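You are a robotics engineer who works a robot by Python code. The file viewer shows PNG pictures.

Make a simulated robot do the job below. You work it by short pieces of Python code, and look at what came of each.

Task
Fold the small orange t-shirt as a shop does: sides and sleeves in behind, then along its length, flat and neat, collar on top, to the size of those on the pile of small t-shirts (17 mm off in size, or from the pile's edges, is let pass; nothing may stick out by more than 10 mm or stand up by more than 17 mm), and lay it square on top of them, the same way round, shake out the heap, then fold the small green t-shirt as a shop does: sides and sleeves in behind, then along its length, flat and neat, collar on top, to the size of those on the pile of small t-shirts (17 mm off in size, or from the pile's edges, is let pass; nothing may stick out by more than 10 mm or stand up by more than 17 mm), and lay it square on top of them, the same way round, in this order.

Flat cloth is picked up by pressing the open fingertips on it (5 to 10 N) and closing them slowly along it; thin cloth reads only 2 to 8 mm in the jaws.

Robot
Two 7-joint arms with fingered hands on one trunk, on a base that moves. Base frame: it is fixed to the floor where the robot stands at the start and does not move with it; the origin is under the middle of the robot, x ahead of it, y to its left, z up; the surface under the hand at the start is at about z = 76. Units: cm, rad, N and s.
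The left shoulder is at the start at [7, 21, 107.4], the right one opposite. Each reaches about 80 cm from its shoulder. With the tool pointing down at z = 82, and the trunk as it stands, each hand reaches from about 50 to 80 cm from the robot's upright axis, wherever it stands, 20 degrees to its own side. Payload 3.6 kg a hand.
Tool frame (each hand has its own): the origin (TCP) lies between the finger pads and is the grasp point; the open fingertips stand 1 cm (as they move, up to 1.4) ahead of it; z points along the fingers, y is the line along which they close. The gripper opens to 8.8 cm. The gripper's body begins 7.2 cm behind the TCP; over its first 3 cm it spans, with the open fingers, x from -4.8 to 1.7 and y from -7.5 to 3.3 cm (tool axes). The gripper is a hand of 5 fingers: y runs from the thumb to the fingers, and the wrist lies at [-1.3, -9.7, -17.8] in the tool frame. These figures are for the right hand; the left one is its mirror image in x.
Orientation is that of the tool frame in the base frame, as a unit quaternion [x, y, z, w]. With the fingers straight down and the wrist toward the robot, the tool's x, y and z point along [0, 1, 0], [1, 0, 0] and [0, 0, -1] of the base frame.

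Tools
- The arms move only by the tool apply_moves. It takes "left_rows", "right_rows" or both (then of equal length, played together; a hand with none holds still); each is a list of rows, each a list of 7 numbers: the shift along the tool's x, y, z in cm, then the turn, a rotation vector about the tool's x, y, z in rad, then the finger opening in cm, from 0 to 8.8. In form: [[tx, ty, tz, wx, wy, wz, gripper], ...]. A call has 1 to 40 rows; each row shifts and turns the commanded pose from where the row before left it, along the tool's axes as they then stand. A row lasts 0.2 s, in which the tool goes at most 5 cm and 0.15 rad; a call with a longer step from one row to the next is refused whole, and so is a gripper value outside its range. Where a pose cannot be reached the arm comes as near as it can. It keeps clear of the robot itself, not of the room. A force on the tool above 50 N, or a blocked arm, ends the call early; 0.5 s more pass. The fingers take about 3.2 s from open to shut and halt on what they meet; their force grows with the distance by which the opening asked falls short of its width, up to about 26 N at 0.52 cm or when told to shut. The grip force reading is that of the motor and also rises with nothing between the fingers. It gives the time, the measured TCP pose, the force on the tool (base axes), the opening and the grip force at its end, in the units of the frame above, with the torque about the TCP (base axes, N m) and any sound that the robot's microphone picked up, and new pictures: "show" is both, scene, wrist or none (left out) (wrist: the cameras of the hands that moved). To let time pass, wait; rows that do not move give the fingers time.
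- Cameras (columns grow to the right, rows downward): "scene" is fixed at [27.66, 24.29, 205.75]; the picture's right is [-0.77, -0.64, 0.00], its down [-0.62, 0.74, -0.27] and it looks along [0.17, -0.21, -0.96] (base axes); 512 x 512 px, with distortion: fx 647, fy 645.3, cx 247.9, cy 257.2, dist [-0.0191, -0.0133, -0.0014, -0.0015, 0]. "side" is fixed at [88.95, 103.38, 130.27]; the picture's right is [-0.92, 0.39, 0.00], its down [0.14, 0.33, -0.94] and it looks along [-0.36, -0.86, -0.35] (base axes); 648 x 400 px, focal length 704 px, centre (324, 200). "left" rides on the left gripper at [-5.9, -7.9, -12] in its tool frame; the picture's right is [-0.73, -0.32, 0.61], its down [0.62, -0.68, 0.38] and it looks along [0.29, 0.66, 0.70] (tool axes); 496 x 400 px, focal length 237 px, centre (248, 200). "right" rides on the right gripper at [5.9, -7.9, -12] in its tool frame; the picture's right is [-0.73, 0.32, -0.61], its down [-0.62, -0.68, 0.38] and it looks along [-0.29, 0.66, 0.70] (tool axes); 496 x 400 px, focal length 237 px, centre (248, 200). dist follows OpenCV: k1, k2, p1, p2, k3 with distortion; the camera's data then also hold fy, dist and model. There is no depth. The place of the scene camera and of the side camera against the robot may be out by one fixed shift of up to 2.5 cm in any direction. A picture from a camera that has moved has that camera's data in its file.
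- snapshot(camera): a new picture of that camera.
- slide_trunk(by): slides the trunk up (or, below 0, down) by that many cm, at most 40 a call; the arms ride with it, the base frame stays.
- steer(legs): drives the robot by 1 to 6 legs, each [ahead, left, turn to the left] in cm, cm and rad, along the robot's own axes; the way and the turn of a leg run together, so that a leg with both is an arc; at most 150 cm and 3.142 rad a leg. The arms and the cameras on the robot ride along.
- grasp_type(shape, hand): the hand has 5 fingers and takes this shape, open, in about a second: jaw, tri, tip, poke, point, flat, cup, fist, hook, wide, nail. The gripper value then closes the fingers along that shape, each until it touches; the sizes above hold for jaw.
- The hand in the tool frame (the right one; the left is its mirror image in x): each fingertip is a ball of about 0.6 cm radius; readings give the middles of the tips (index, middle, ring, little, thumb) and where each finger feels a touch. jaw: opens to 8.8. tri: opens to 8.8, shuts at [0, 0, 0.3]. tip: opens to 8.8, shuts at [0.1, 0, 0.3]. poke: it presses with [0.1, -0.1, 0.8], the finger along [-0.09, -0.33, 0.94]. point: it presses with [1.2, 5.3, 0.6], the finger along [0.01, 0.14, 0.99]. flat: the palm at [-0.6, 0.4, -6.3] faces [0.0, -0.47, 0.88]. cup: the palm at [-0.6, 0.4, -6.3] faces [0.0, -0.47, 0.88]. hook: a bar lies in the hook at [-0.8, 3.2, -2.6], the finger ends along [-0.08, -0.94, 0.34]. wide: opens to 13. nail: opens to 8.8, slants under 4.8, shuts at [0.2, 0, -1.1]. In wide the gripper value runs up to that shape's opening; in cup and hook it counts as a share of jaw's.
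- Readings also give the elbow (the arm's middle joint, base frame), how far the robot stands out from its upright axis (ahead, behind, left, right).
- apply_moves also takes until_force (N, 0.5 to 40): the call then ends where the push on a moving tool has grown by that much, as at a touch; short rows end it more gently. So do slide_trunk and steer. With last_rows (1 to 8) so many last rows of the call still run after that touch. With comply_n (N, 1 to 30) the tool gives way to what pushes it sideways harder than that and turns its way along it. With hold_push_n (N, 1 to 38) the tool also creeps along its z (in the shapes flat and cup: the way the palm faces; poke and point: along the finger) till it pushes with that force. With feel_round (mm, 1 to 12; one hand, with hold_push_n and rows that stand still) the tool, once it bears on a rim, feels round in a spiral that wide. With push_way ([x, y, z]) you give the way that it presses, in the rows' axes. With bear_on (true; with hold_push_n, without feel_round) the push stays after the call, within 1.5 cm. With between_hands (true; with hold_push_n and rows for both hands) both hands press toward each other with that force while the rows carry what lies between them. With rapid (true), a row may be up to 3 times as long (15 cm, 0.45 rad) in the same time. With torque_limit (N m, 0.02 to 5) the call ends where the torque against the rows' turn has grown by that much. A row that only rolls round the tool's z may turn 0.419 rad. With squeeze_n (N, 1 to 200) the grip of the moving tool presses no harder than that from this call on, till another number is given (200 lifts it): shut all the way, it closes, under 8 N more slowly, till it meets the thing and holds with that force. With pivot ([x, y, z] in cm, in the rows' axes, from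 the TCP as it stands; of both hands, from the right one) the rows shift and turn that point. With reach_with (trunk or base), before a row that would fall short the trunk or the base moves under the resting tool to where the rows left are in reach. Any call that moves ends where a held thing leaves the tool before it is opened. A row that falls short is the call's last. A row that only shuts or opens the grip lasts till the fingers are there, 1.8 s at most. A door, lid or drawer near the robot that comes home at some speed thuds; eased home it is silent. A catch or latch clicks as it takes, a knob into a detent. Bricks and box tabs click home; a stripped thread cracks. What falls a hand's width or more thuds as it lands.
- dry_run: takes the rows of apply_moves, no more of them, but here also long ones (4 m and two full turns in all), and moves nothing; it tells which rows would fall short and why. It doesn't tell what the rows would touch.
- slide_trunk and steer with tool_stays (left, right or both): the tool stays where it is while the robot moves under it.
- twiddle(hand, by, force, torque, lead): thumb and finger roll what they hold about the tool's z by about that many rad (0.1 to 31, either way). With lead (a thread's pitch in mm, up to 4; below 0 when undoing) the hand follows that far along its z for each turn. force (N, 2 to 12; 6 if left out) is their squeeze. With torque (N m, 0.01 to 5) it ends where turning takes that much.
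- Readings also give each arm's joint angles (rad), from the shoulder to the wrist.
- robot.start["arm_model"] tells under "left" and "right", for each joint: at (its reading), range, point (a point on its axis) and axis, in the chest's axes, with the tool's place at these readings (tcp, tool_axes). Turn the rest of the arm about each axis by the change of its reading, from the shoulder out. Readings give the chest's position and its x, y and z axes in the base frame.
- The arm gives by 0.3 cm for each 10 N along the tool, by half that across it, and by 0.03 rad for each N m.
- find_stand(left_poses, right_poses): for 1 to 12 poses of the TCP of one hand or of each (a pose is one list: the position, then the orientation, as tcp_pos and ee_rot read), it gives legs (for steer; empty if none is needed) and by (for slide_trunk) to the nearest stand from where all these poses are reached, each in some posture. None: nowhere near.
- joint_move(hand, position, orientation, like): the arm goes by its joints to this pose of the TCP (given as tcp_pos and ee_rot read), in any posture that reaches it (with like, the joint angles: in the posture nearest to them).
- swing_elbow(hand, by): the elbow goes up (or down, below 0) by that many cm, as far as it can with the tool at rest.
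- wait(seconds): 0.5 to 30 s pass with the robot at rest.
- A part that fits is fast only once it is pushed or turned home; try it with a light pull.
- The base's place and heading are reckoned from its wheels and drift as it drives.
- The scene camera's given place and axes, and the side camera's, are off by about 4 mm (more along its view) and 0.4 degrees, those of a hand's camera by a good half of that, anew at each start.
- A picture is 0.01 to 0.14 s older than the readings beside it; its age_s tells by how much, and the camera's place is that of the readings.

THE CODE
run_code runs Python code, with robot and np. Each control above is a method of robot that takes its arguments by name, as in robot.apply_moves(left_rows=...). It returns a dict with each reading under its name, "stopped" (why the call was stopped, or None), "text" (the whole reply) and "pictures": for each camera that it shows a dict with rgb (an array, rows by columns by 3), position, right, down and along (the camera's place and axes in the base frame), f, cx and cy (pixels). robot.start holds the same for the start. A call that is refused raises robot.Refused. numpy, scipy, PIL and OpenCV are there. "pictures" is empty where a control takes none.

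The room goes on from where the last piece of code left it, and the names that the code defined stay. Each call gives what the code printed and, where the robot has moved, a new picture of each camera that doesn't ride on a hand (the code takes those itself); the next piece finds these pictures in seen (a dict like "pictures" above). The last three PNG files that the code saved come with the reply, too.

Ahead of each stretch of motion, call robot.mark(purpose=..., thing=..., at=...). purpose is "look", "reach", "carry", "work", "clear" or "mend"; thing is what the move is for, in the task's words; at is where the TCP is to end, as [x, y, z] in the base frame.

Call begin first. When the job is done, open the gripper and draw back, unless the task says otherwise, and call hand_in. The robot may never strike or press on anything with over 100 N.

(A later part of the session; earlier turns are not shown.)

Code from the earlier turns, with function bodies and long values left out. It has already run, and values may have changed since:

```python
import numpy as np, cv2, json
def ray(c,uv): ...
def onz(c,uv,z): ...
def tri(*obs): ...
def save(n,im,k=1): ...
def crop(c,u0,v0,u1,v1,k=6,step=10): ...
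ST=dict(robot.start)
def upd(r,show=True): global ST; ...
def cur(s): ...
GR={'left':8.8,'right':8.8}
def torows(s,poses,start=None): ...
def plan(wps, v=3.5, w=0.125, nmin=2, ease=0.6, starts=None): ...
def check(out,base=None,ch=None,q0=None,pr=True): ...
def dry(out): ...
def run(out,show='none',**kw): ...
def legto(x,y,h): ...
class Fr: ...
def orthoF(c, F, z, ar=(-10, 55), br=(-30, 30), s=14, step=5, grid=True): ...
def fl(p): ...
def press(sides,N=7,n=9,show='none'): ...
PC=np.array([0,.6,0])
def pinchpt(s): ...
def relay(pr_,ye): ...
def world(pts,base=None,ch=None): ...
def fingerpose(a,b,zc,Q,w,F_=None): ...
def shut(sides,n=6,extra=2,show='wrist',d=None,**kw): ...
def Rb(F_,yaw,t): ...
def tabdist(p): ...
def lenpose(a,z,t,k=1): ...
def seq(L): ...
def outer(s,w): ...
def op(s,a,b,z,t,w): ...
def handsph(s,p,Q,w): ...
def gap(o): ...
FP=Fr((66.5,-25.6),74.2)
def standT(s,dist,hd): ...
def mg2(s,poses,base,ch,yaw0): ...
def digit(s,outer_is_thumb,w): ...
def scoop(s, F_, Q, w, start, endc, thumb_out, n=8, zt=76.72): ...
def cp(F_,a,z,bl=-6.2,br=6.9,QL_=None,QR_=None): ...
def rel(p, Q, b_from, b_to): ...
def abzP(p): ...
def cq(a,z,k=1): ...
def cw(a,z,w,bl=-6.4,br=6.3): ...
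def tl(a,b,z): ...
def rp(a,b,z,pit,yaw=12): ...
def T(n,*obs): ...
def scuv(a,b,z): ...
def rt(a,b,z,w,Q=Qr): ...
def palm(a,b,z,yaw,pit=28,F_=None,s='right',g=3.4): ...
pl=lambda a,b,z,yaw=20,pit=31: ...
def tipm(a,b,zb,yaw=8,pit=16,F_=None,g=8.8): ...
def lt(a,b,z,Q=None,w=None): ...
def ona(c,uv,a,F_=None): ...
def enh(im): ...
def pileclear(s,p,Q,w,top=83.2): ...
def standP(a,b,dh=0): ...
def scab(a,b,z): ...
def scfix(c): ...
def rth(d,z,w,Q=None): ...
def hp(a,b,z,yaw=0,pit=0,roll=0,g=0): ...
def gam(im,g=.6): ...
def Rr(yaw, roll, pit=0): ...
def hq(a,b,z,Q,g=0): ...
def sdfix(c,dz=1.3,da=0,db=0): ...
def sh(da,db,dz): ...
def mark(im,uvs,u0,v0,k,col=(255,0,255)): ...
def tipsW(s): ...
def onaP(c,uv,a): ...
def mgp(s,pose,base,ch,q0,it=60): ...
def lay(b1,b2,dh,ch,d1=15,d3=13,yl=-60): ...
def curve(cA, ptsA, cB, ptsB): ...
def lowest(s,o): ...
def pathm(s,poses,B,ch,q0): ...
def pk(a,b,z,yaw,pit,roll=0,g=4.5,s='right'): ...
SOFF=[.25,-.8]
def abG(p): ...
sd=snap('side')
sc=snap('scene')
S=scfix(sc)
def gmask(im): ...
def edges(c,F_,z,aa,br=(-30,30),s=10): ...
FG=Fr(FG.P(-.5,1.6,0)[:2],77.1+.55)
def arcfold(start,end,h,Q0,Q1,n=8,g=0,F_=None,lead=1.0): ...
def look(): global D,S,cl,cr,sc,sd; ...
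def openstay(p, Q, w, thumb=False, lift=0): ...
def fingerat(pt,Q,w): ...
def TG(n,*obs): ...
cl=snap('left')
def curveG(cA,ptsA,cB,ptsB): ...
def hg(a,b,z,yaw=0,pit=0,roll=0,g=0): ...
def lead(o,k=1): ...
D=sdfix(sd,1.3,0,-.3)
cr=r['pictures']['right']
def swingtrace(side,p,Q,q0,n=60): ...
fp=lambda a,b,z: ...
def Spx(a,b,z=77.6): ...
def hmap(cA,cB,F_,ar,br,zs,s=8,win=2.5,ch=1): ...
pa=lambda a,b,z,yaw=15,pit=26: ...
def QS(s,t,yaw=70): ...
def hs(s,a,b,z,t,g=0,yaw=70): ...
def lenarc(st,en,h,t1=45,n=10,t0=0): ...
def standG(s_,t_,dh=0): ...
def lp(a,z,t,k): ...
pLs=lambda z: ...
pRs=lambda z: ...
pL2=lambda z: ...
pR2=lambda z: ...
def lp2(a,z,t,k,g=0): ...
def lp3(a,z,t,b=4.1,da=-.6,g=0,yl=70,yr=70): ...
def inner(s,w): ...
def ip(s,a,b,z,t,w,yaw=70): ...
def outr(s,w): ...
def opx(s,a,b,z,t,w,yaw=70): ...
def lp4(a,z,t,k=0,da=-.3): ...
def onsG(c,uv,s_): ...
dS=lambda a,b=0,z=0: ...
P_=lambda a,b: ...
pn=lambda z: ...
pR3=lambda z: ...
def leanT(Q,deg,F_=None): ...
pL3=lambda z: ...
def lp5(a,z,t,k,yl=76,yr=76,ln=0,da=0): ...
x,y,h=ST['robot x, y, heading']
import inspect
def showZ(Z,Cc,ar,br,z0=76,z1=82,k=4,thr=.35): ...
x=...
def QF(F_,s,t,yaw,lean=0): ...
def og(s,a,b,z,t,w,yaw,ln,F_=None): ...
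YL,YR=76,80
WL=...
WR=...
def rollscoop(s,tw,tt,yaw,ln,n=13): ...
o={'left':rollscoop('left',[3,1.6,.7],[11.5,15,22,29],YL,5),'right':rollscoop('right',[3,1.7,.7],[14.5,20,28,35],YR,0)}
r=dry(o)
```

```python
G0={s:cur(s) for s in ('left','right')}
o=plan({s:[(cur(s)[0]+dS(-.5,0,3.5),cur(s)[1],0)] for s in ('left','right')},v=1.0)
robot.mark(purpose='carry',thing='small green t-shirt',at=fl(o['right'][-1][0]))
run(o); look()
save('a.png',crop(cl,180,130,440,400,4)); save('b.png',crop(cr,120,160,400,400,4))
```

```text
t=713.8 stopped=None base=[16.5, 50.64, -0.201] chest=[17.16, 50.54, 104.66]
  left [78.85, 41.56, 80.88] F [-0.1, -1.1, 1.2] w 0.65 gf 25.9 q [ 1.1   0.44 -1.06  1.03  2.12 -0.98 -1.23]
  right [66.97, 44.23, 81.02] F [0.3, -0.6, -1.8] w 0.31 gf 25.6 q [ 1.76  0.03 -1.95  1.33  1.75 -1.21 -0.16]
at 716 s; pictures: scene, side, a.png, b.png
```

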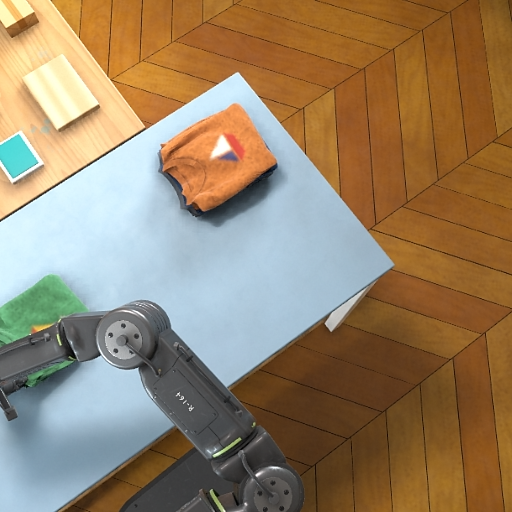

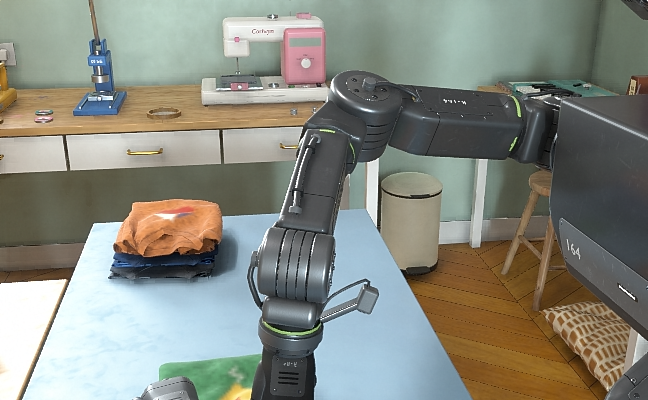

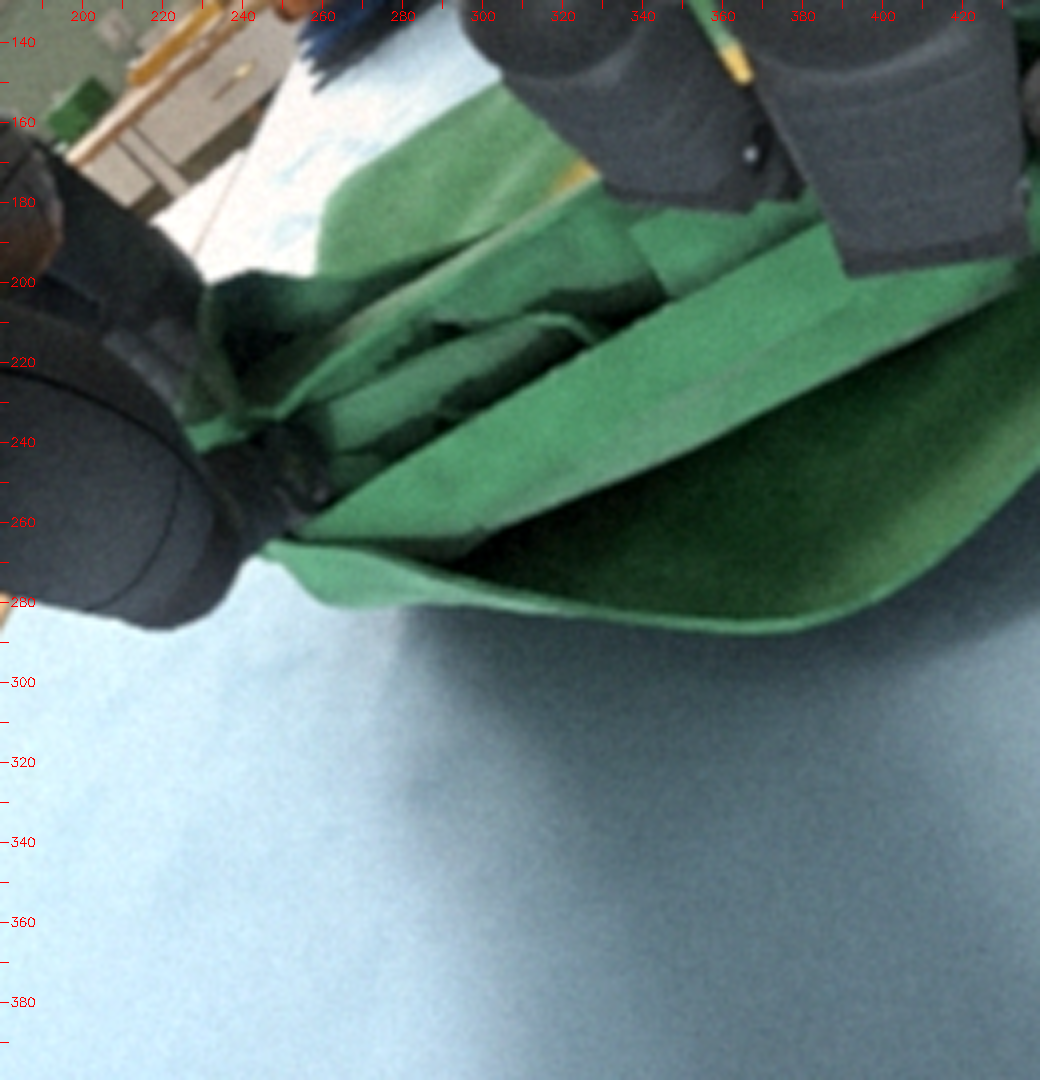

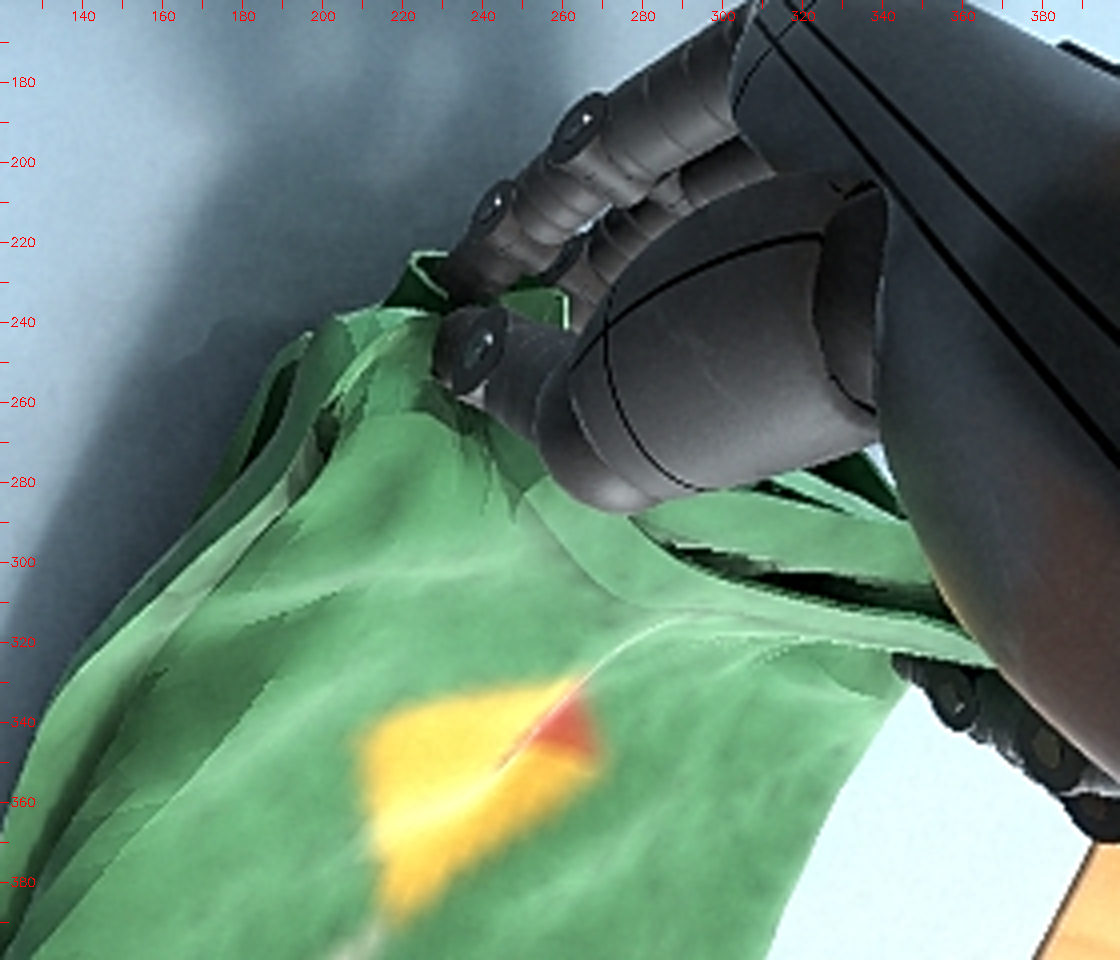

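```python
save('a.png',cl['rgb'],2); save('b.png',crop(cr,150,200,290,320,8))
im=cl['rgb'].astype(float); save('c.png',crop(np.clip(255*(im/255)**.6,0,255).astype(np.uint8),330,120,496,300,6))
for s in ('left','right'): print(s,[fl(abG(x).round(2)) for x in tipsW(s)],ST[s+'_touch'],ST[s+'_fingertips'])
```

```text
left [[36.36, 4.93, 81.17], [36.8, 5.97, 81.07], [37.52, 7.13, 81.01], [38.21, 8.33, 81.99], [37.56, 4.64, 81.01]] [None, None, None, None, [-0.23, -3.74, 0.97]] [[-0.09, 1.22, 0.36], [1.02, 1.01, 0.32], [2.31, 0.6, 0.11], [3.6, 0.75, -0.98], [-0.11, 0.07, -0.11]]
right [[38.38, -7.93, 80.03], [37.94, -6.37, 80.4], [37.47, -5.06, 81.17], [37.93, -3.9, 82.04], [37.62, -7.8, 81.02]] [[0.76, 3.25, 0.99], None, None, None, None] [[0.7, 1.06, 0.38], [-0.94, 0.77, 0.34], [-2.38, 0.18, -0.01], [-3.54, 0.26, -0.98], [0.36, -0.09, 0.02]]
at 716 s; pictures: a.png, b.png, c.png
```

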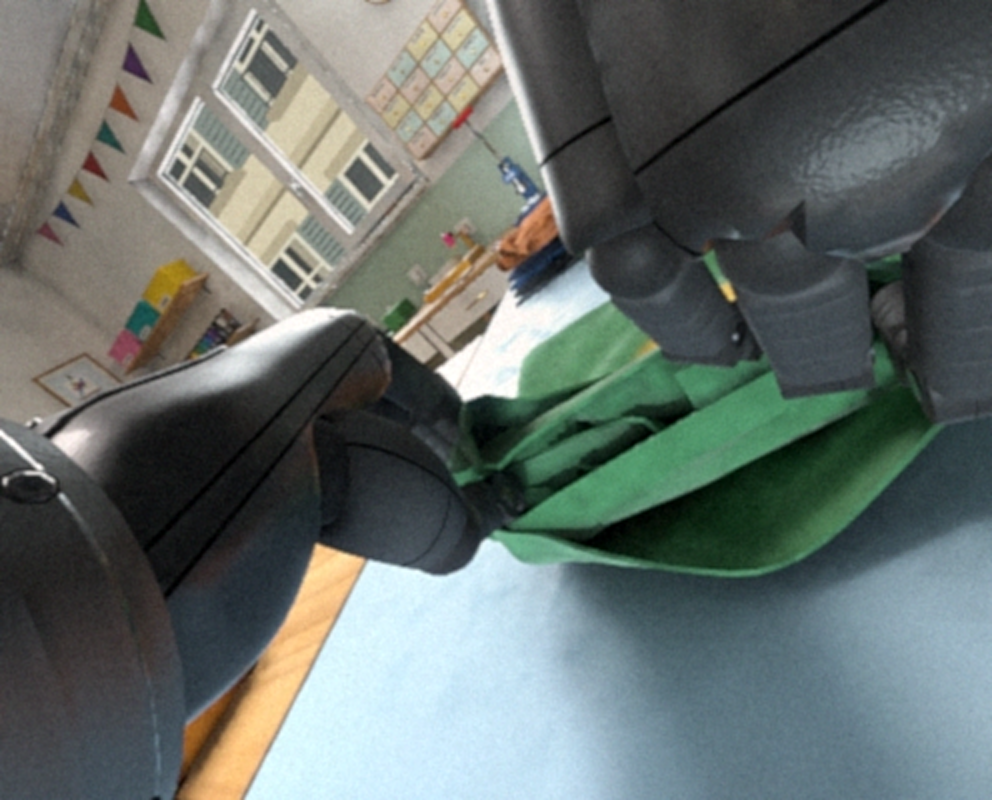

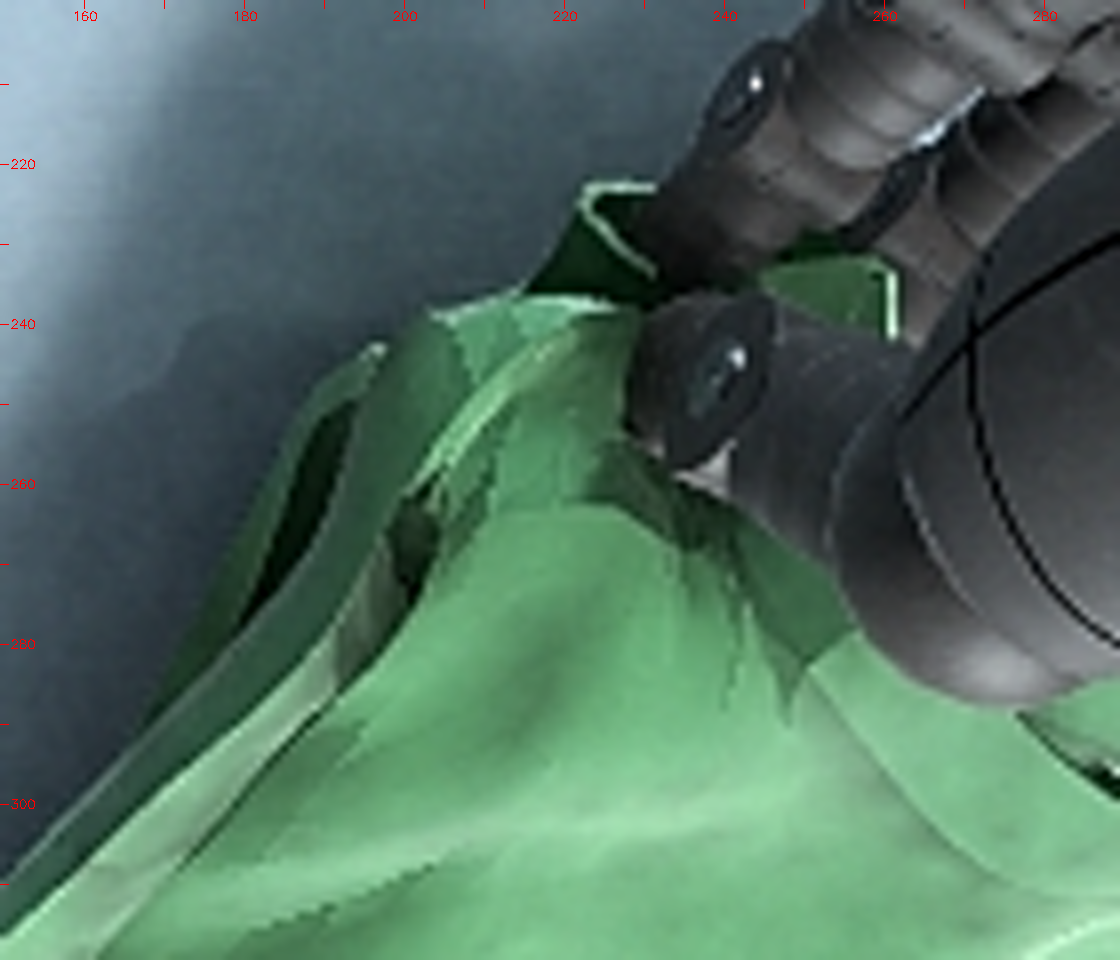

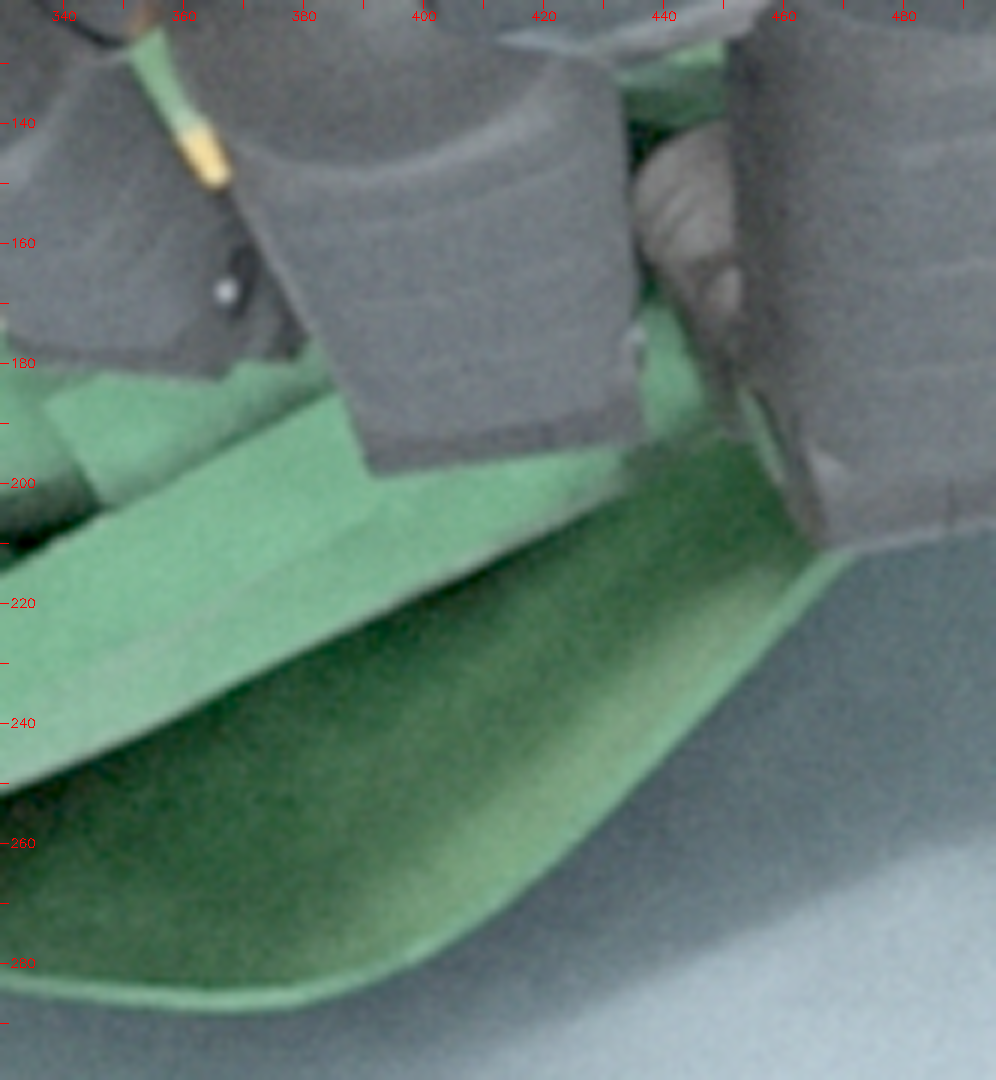

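```python
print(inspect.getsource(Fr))
def gp(s,F_,a,b,z,t,ln,g=0,dy=0):
    Q=QF(F_,s,t,(YL if s=='left' else YR)+(-dy if s=='left' else dy),ln); return (F_.P(a,b,z)-Q@PC,Q,g)
for s in ('left','right'): print(s,abG(pinchpt(s)).round(2))
x,y,h=ST['robot x, y, heading']; print('base in FP',FP.ab(np.array([x,y,0])),np.degrees(h)-FP.h, FP.ang, FP.h, FG.ang, FG.h)
```

```text
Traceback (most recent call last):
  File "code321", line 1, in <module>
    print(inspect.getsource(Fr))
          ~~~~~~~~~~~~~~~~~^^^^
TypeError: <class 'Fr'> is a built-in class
at 716 s; pictures: none, as the robot has not moved
```

```python
def gp(s,F_,a,b,z,t,ln,g=0,dy=0):
    Q=QF(F_,s,t,(YL if s=='left' else YR)+(-dy if s=='left' else dy),ln); return (F_.P(a,b,z)-Q@PC,Q,g)
for s in ('left','right'): print(s,abG(pinchpt(s)).round(2))
x,y,h=ST['robot x, y, heading']; print('base in FP',FP.ab(np.array([x,y,0])),np.degrees(h)-FP.h, FP.ang, FP.h, FG.ang, FG.h)
```

```text
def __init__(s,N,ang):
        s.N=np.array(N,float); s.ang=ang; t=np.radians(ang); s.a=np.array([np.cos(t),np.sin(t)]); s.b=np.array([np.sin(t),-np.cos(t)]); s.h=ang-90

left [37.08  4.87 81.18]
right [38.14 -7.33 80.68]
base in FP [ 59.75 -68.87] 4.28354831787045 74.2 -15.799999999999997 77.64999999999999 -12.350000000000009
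at 716 s; pictures: none, as the robot has not moved
```

```python
Fv=Fr([0,0],np.degrees(h)+90); Fv.N=np.array([x,y])-(11*Fv.a-65*Fv.b)
pL=np.r_[Fv.ab(pinchpt('left')),pinchpt('left')[2]]; pR=np.r_[Fv.ab(pinchpt('right')),pinchpt('right')[2]]; print(pL.round(2),pR.round(2))
# waypoints: (a_R,b_mid,z_R, da_L, dz_L, tiltL,tiltR, leanL,leanR)
bm=(pL[1]+pR[1])/2; hb=6.07
WP=[(pR[0]-2.5,bm+.2,86.5,-.9,-.3,24,29,8,3),(pR[0]-6.5,bm+.8,92,-.6,-.9,18,22,13,8),(pR[0]-10.5,bm+2.5,97.5,-.2,-1.15,13,17,18,13),(3.0,-1.5,102.5,0,-1.2,11,15,23,17),(2.0,-.3,104.5,0,-1.2,10,14,24,18)]
def both(F_,w,g=(0,0),hb=6.07):
    a,b,z,da,dz,tl,tr,ll,lr=w
    return {'left':gp('left',F_,a+da,b+hb,z+dz,tl,ll,g[0]),'right':gp('right',F_,a,b-hb,z,tr,lr,g[1])}
o=plan(seq([both(Fv,w) for w in WP]),v=2.2)
print(len(o['left']),gap(o).round(1)); check(o); r=dry(o)
print(np.round([np.linalg.norm((l[0]+l[1]@PC)-(r_[0]+r_[1]@PC)) for l,r_ in zip(o['left'],o['right'])],2))
```

```text
[14.04 -1.98 81.18] [ 15.28 -14.15  80.68]
16 [2.8 2.9 3.1 3.1 3.  3.  3.  3.  3.  3.1 3.1 3.1 3.1 3.1 3.1 3.1]
left 16 min margin 0.29 at 15 end q [ 1.72 -0.11 -1.22  0.38  1.86 -1.02 -1.09]
right 16 min margin 0.26 at 0 end q [ 2.13  0.55 -1.84  1.44  1.99 -1.11 -0.62]
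every row is in reach
left fingertips at the last pose, as now bent (base frame): [[84.0, 26.9, 103.2], [85.0, 27.2, 103.5], [86.2, 27.7, 104.0], [87.0, 28.0, 105.5], [83.9, 28.2, 103.2]]
right fingertips at the last pose, as now bent (base frame): [[71.8, 30.6, 103.8], [73.2, 29.8, 104.5], [74.1, 28.9, 105.4], [74.9, 28.9, 106.7], [71.6, 29.5, 104.5]]
[12.23 12.21 12.19 12.18 12.18 12.19 12.19 12.18 12.17 12.18 12.2  12.21 12.2  12.2  12.2  12.2 ]
at 716 s; pictures: scene, side
```

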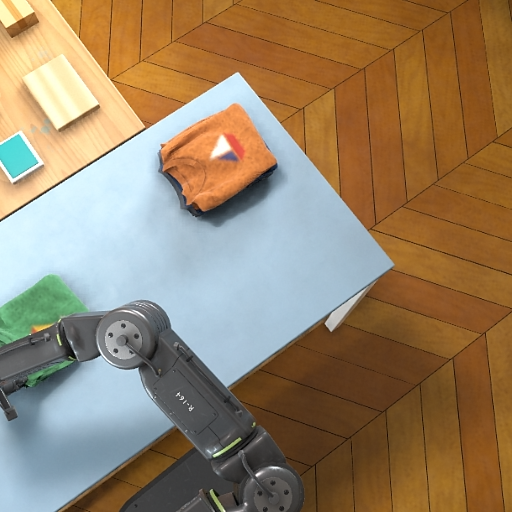

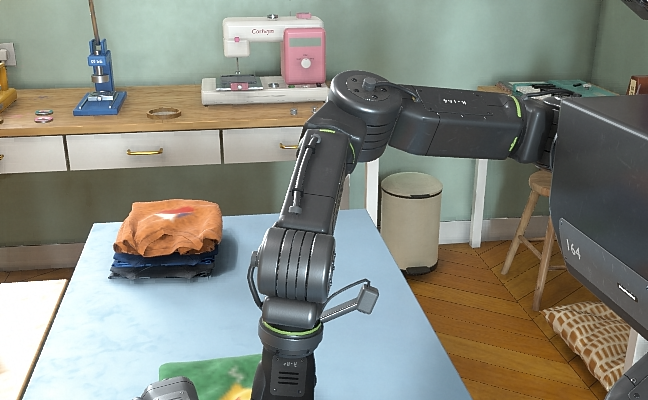

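```python
WP[-2]=(3.6,-1.7,102.3,0,-1.2,11,15,23,17); WP[-1]=(3.0,-.5,104.3,0,-1.2,10,14,25,19)
o=plan(seq([both(Fv,w) for w in WP]),v=1.8); r=dry(o)
if 'short' not in r['text'][:80] and gap(o).min()>1.2:
    robot.mark(purpose='carry',thing='small green t-shirt',at=fl(o['right'][-1][0]))
    run(o); look()
    save('a.png',cl['rgb'],2); save('b.png',cr['rgb'],2); save('c.png',sd['rgb'],2)
```

```text
every row is in reach
left fingertips at the last pose, as now bent (base frame): [[84.0, 27.9, 103.0], [85.0, 28.2, 103.3], [86.2, 28.8, 103.9], [87.0, 29.0, 105.4], [83.9, 29.2, 103.0]]
right fingertips at the last pose, as now bent (base frame): [[71.8, 31.6, 103.6], [73.2, 30.9, 104.3], [74.1, 29.9, 105.2], [74.8, 29.9, 106.5], [71.6, 30.5, 104.3]]
t=720.7 stopped=None base=[16.5, 50.64, -0.201] chest=[17.14, 50.4, 104.66]
  left [84.06, 29.22, 102.98] F [-0.3, 0.3, -0.2] w 0.65 gf 26.4 q [ 1.69  0.02 -1.23  0.63  1.79 -0.98 -0.97]
  right [71.92, 30.53, 104.36] F [0.4, -0.2, -1.2] w 0.29 gf 25.9 q [ 2.04  0.56 -1.68  1.48  1.86 -1.18 -0.54]
at 722 s; pictures: scene, side, a.png, b.png, c.png
```

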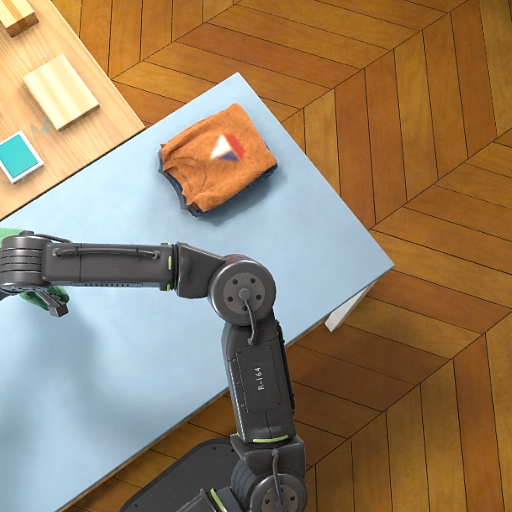

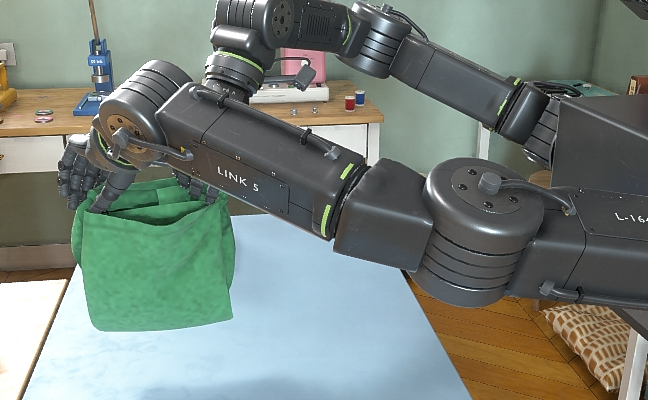

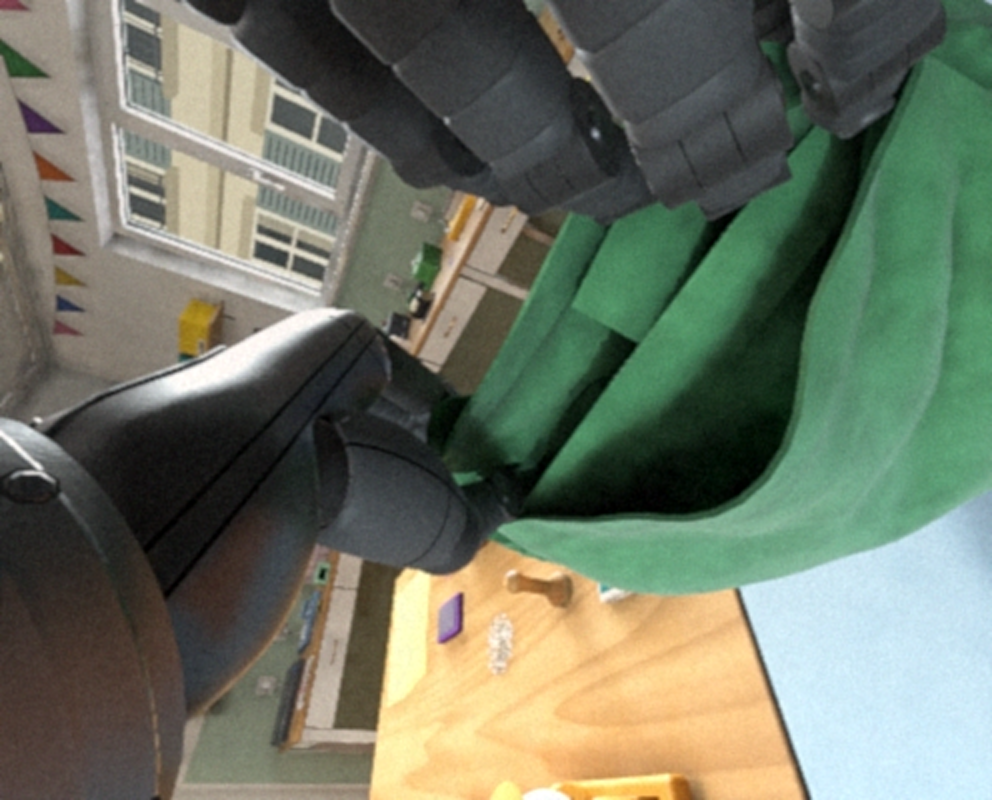

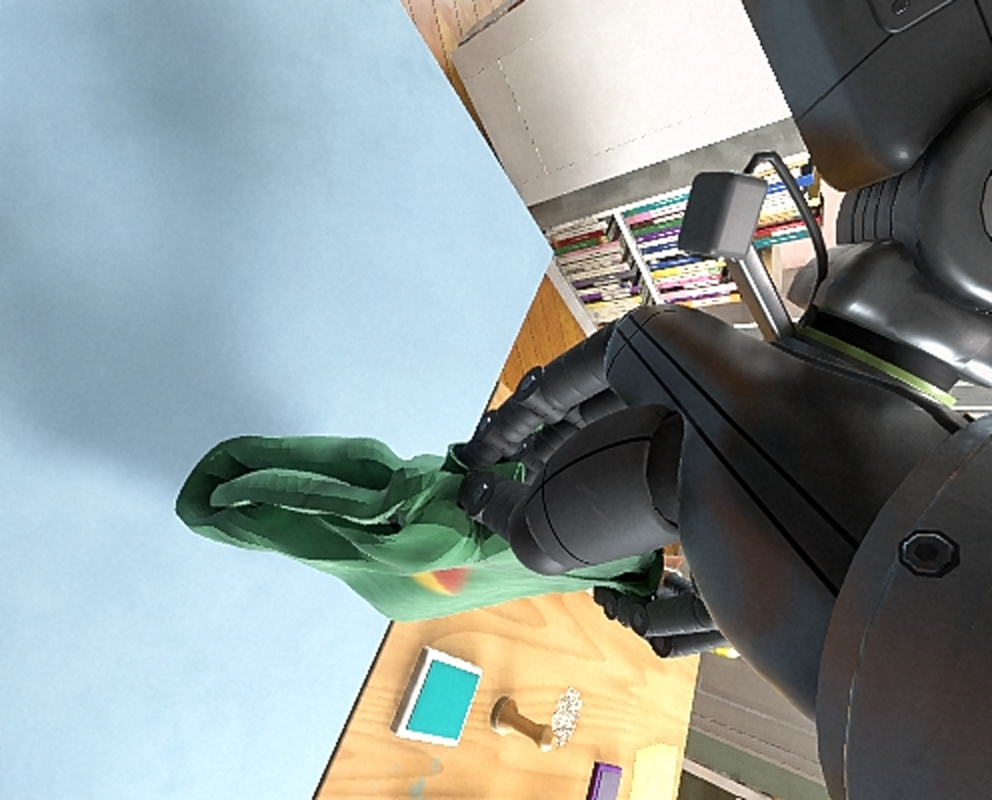

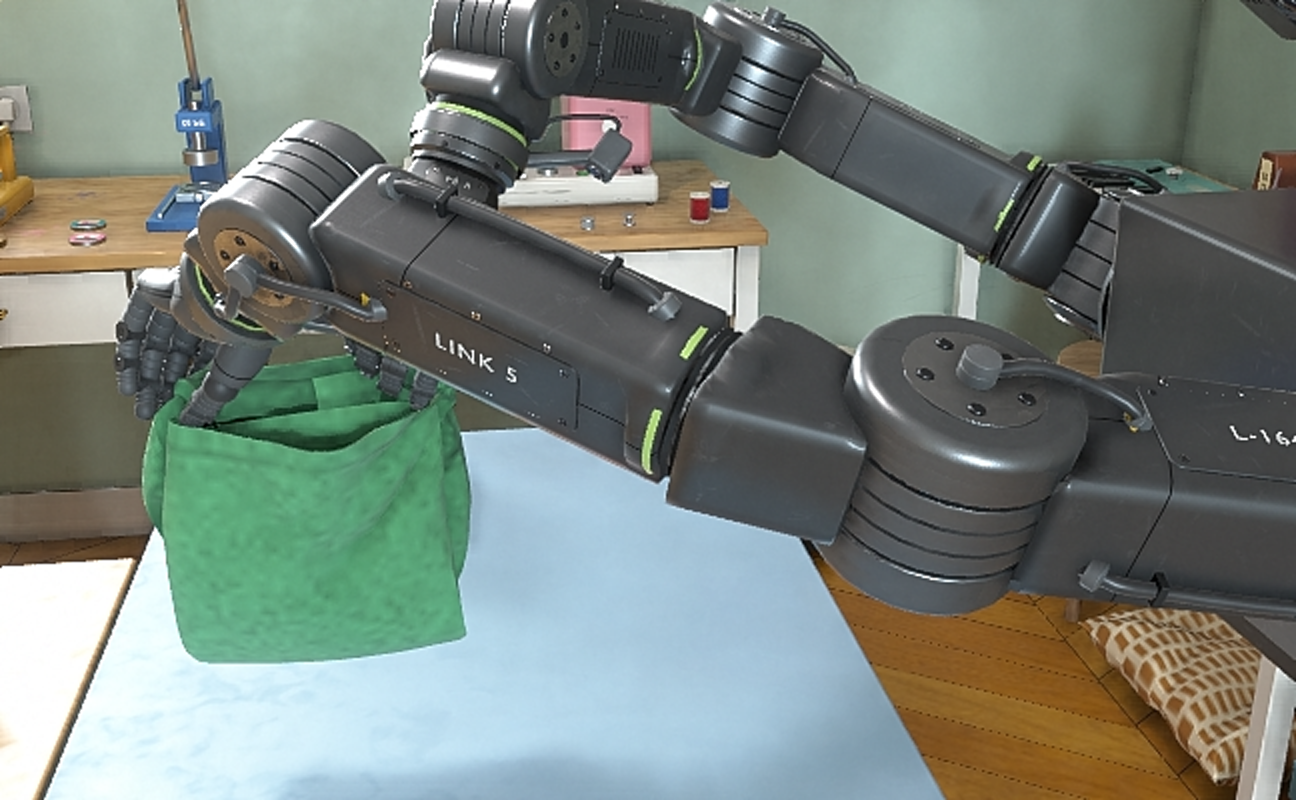

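```python
def onaF(c,uv,F_,a):
    o_,d=ray(c,uv); n=np.r_[F_.a,0]; k=(F_.P(a,0,0)-o_)@n/(d@n); p=o_+k*d; return np.r_[F_.ab(p),p[2]]
for n,uv,a in [('far bottom',(96,330),3),('near bottom',(232,318),3),('mid bottom',(160,330),3),('far bulge',(72,245),2),('near bulge',(235,245),2),('hem far',(83,260),4.5),('hem near',(229,290),4),('L thumb',(97,208),3.6),('R idx',(211,199),3.5),('hem sag',(160,226),6)]:
    print(n,onaF(D,uv,Fv,a).round(1))
for s in ('left','right'): print(s,[fl(np.r_[Fv.ab(x),x[2]].round(1)) for x in tipsW(s)])
p,e=tri((D,(232,318)),(cr,(88,252))); print('near bottom',Fv.ab(p).round(1),p[2].round(1),e)
p,e=tri((D,(96,330)),(cr,(195,310))); print('far bottom',Fv.ab(p).round(1),p[2].round(1),e)
save('a.png',crop(sd,50,150,260,345,5)); save('b.png',crop(cr,70,190,340,330,4))
```

```text
far bottom [ 3.   7.  88.9]
near bottom [ 3.  -8.6 88.7]
mid bottom [ 3.  -0.1 88.1]
far bulge [ 2.   8.5 99.3]
near bulge [ 2.  -9.4 97.7]
hem far [ 4.5  7.1 98.5]
hem near [ 4.  -8.3 93. ]
L thumb [  3.6   5.2 104.1]
R idx [  3.5  -6.9 104.2]
hem sag [  6.   -1.3 102.4]
left [[2.2, 5.7, 103.0], [2.7, 6.7, 103.3], [3.6, 7.6, 103.9], [3.8, 8.4, 105.4], [3.4, 5.3, 103.1]]
right [[3.4, -7.0, 103.6], [2.8, -5.6, 104.3], [2.1, -4.5, 105.2], [2.3, -3.7, 106.5], [2.4, -7.0, 104.2]]
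near bottom [-1.3 -8.6] 86.3 [0.1581246228342494, 0.1581246228342843]
far bottom [-3.2  8.3] 85.8 [0.5184681113128145, 0.5184681113128176]
at 722 s; pictures: a.png, b.png
```

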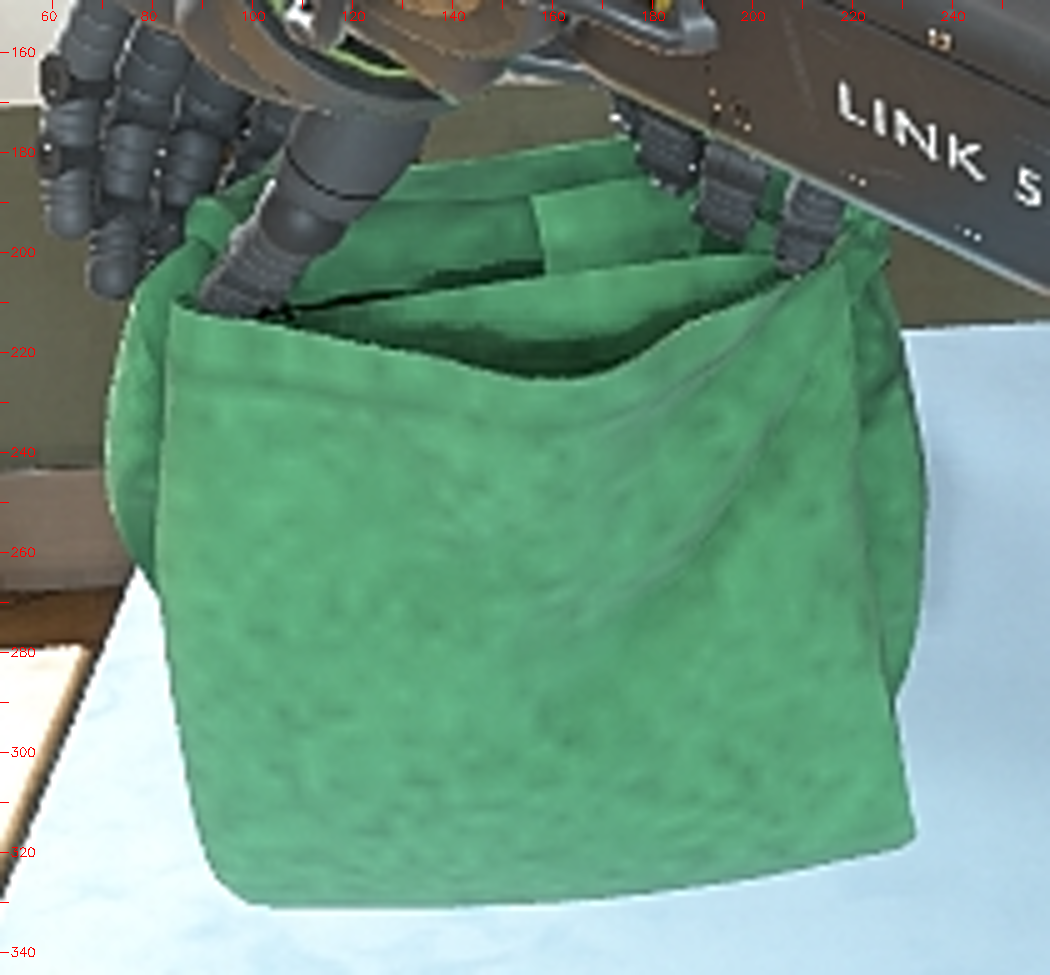

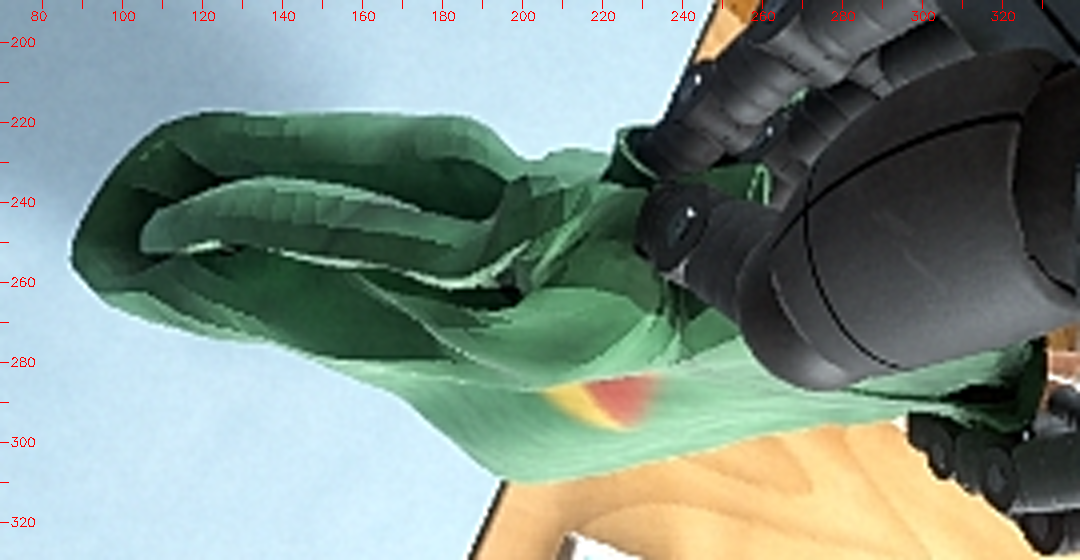

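```python
leg=legto(*standP(13.6,-65.4)); print(leg)
robot.mark(purpose='carry',thing='small green t-shirt',at=fl(FP.P(4.5,-6.6,104.3)))
r=upd(robot.steer(legs=[leg])); print(r['text'][:300])
look()
x,y,h=ST['robot x, y, heading']; print('base in FP',FP.ab(np.array([x,y,0])),np.degrees(h)-FP.h)
for s in ('left','right'): print(s,abzP(pinchpt(s)).round(2))
save('a.png',cl['rgb'],2); save('b.png',cr['rgb'],2); save('c.png',sd['rgb'],2)
```

```text
[1.7429645446753725, -46.25368695338262, -0.074762021815104]
t=724.9 stopped=None base=[7.81, 5.11, -0.277] chest=[8.27, 4.85, 104.66]
  left [73.24, -21.68, 102.96] F [0.5, 0.3, 0.3] w 0.65 gf 26.4 q [ 1.69  0.02 -1.23  0.63  1.79 -0.98 -0.97]
  right [61.23, -19.44, 104.35] F [0.0, -0.4, -1.2] w 0.29 gf 26.3 q [ 2.04  0.56 -1.68  1.48  1.86 -1.18 -0.54]
clock: 724.9
left_tcp_pos: [73.24, -21.68, 102.96]
left_ee_rot: [0.972, -0.038, 0.185, 0.139]
left_force: [0.5, 0.3, 0.3]
left_moment: [-0.01, 0.1, -0.05]
left_width: 0.65
left_finger_force: 26.4
left_shape: jaw
left_fingertips: [[-0.14, 1.28, 0.32], [1.02, 1.01, 0.32], [2.29, 0.45, 0.06], [3.6, 0.7
base in FP [ 13.57 -64.83] -0.0709309251238075
left [  5.03   5.5  103.11]
right [  5.07  -6.6  104.25]
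at 728 s; pictures: scene, side, a.png, b.png, c.png
```

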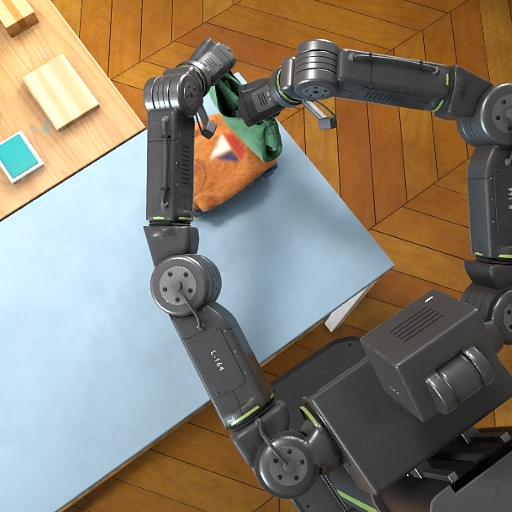

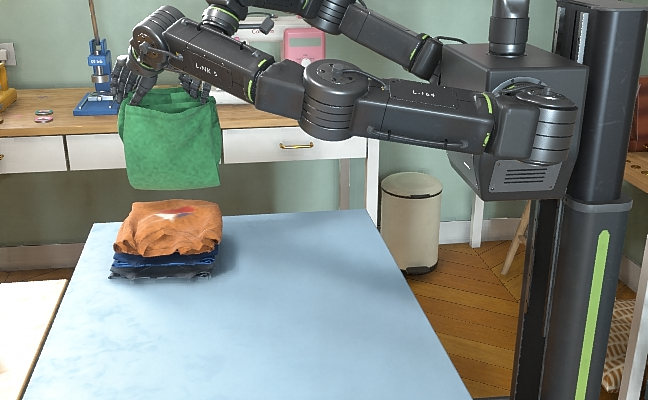

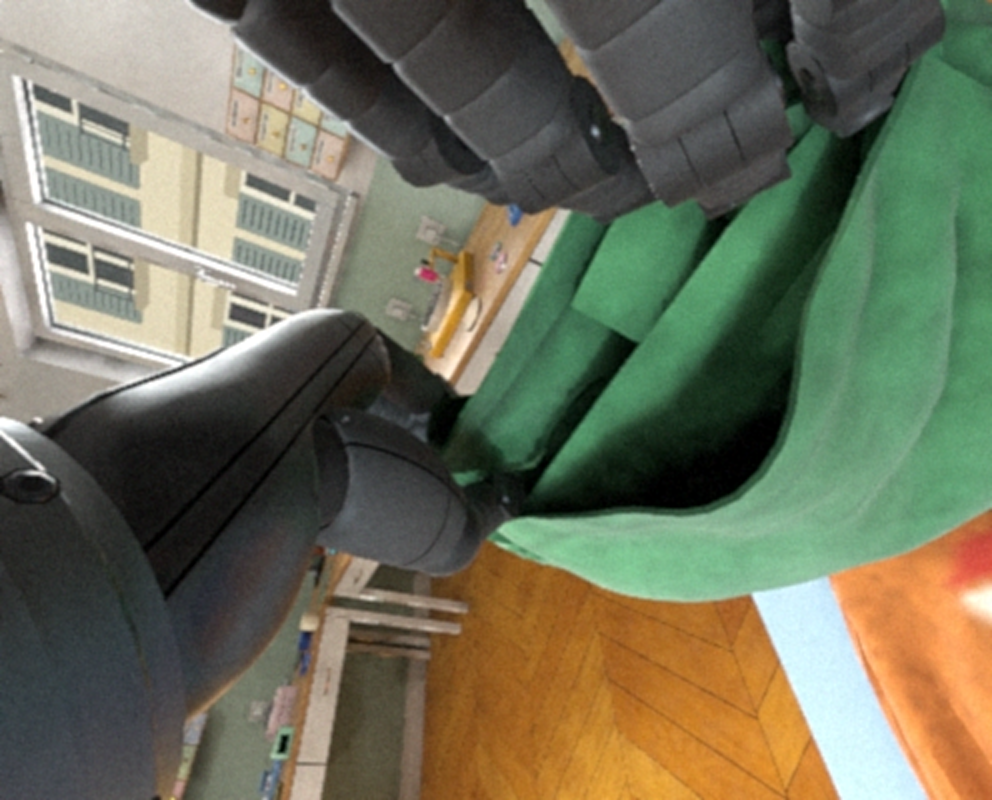

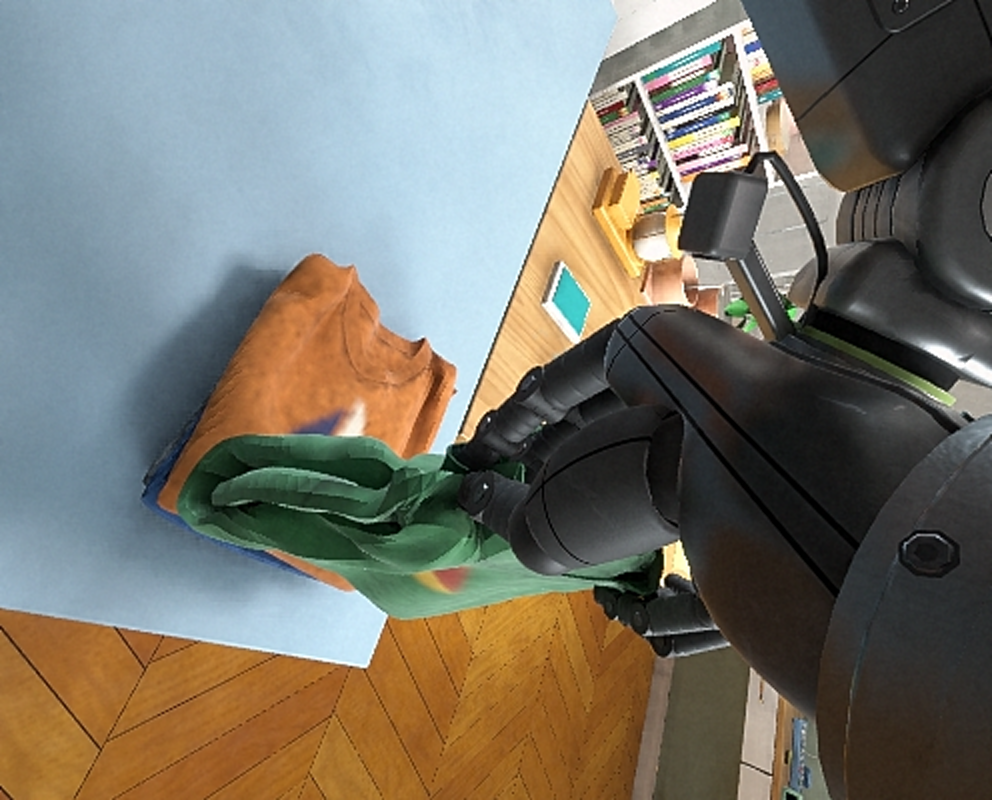

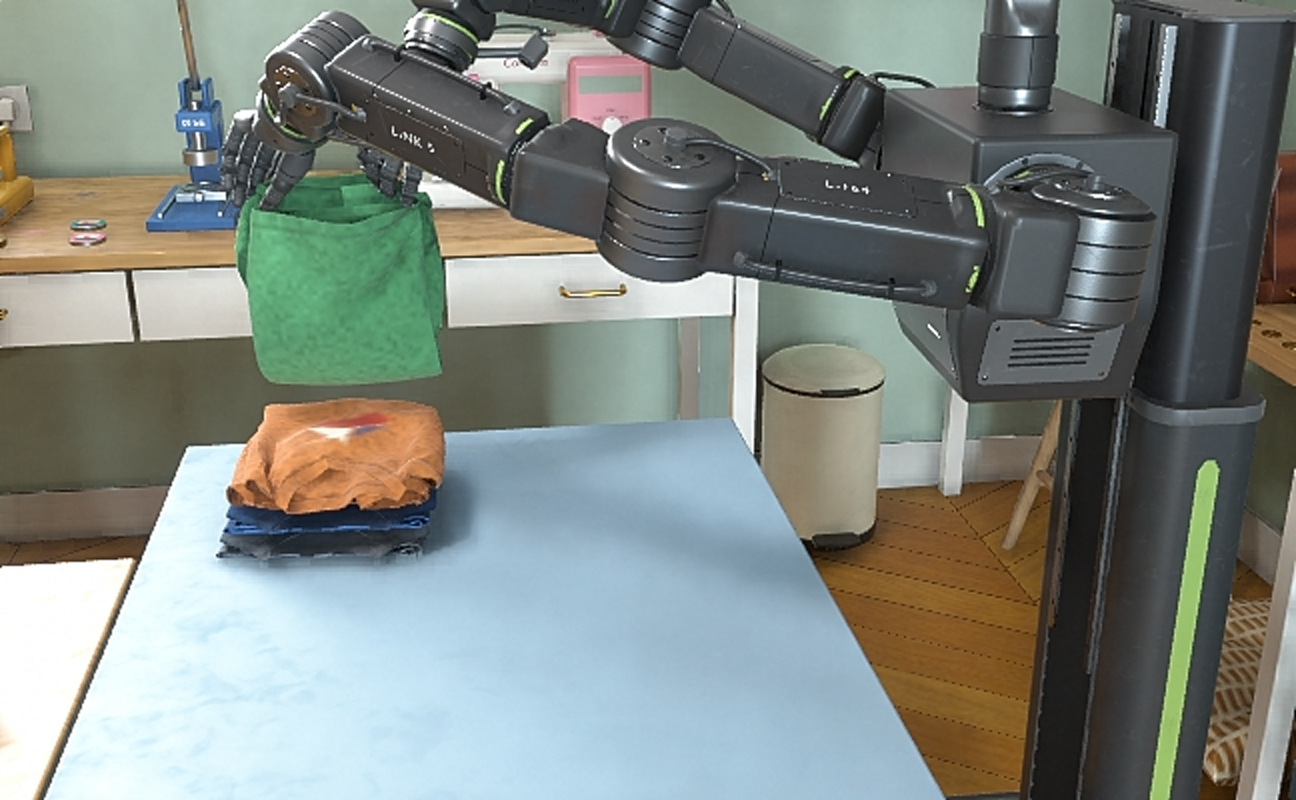

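```python
print(SOFF)
save('a.png',crop(cr,60,115,250,345,5)); save('b.png',np.hstack([crop(sc,180,60,300,230,6)[:900],crop(sd,85,70,245,290,5)[:900]]))
for n,c,uv in [('cr',cr,(184,333)),('S',S,(238,72.5)),('D',D,(93.3,223.3))]: print(n,abzP(onz(c,uv,75.8)).round(2))
save('c.png',np.hstack([orthoF(cr,FP,82.3,(-9,26),(-14,17),20),orthoF(S,FP,82.3,(-9,26),(-14,17),20)]))
```

```text
[0.25, -0.8]
cr [-6.24 17.76 75.8 ]
S [-5.92 15.73 75.8 ]
D [-8.28 16.8  75.8 ]
at 728 s; pictures: a.png, b.png, c.png
```

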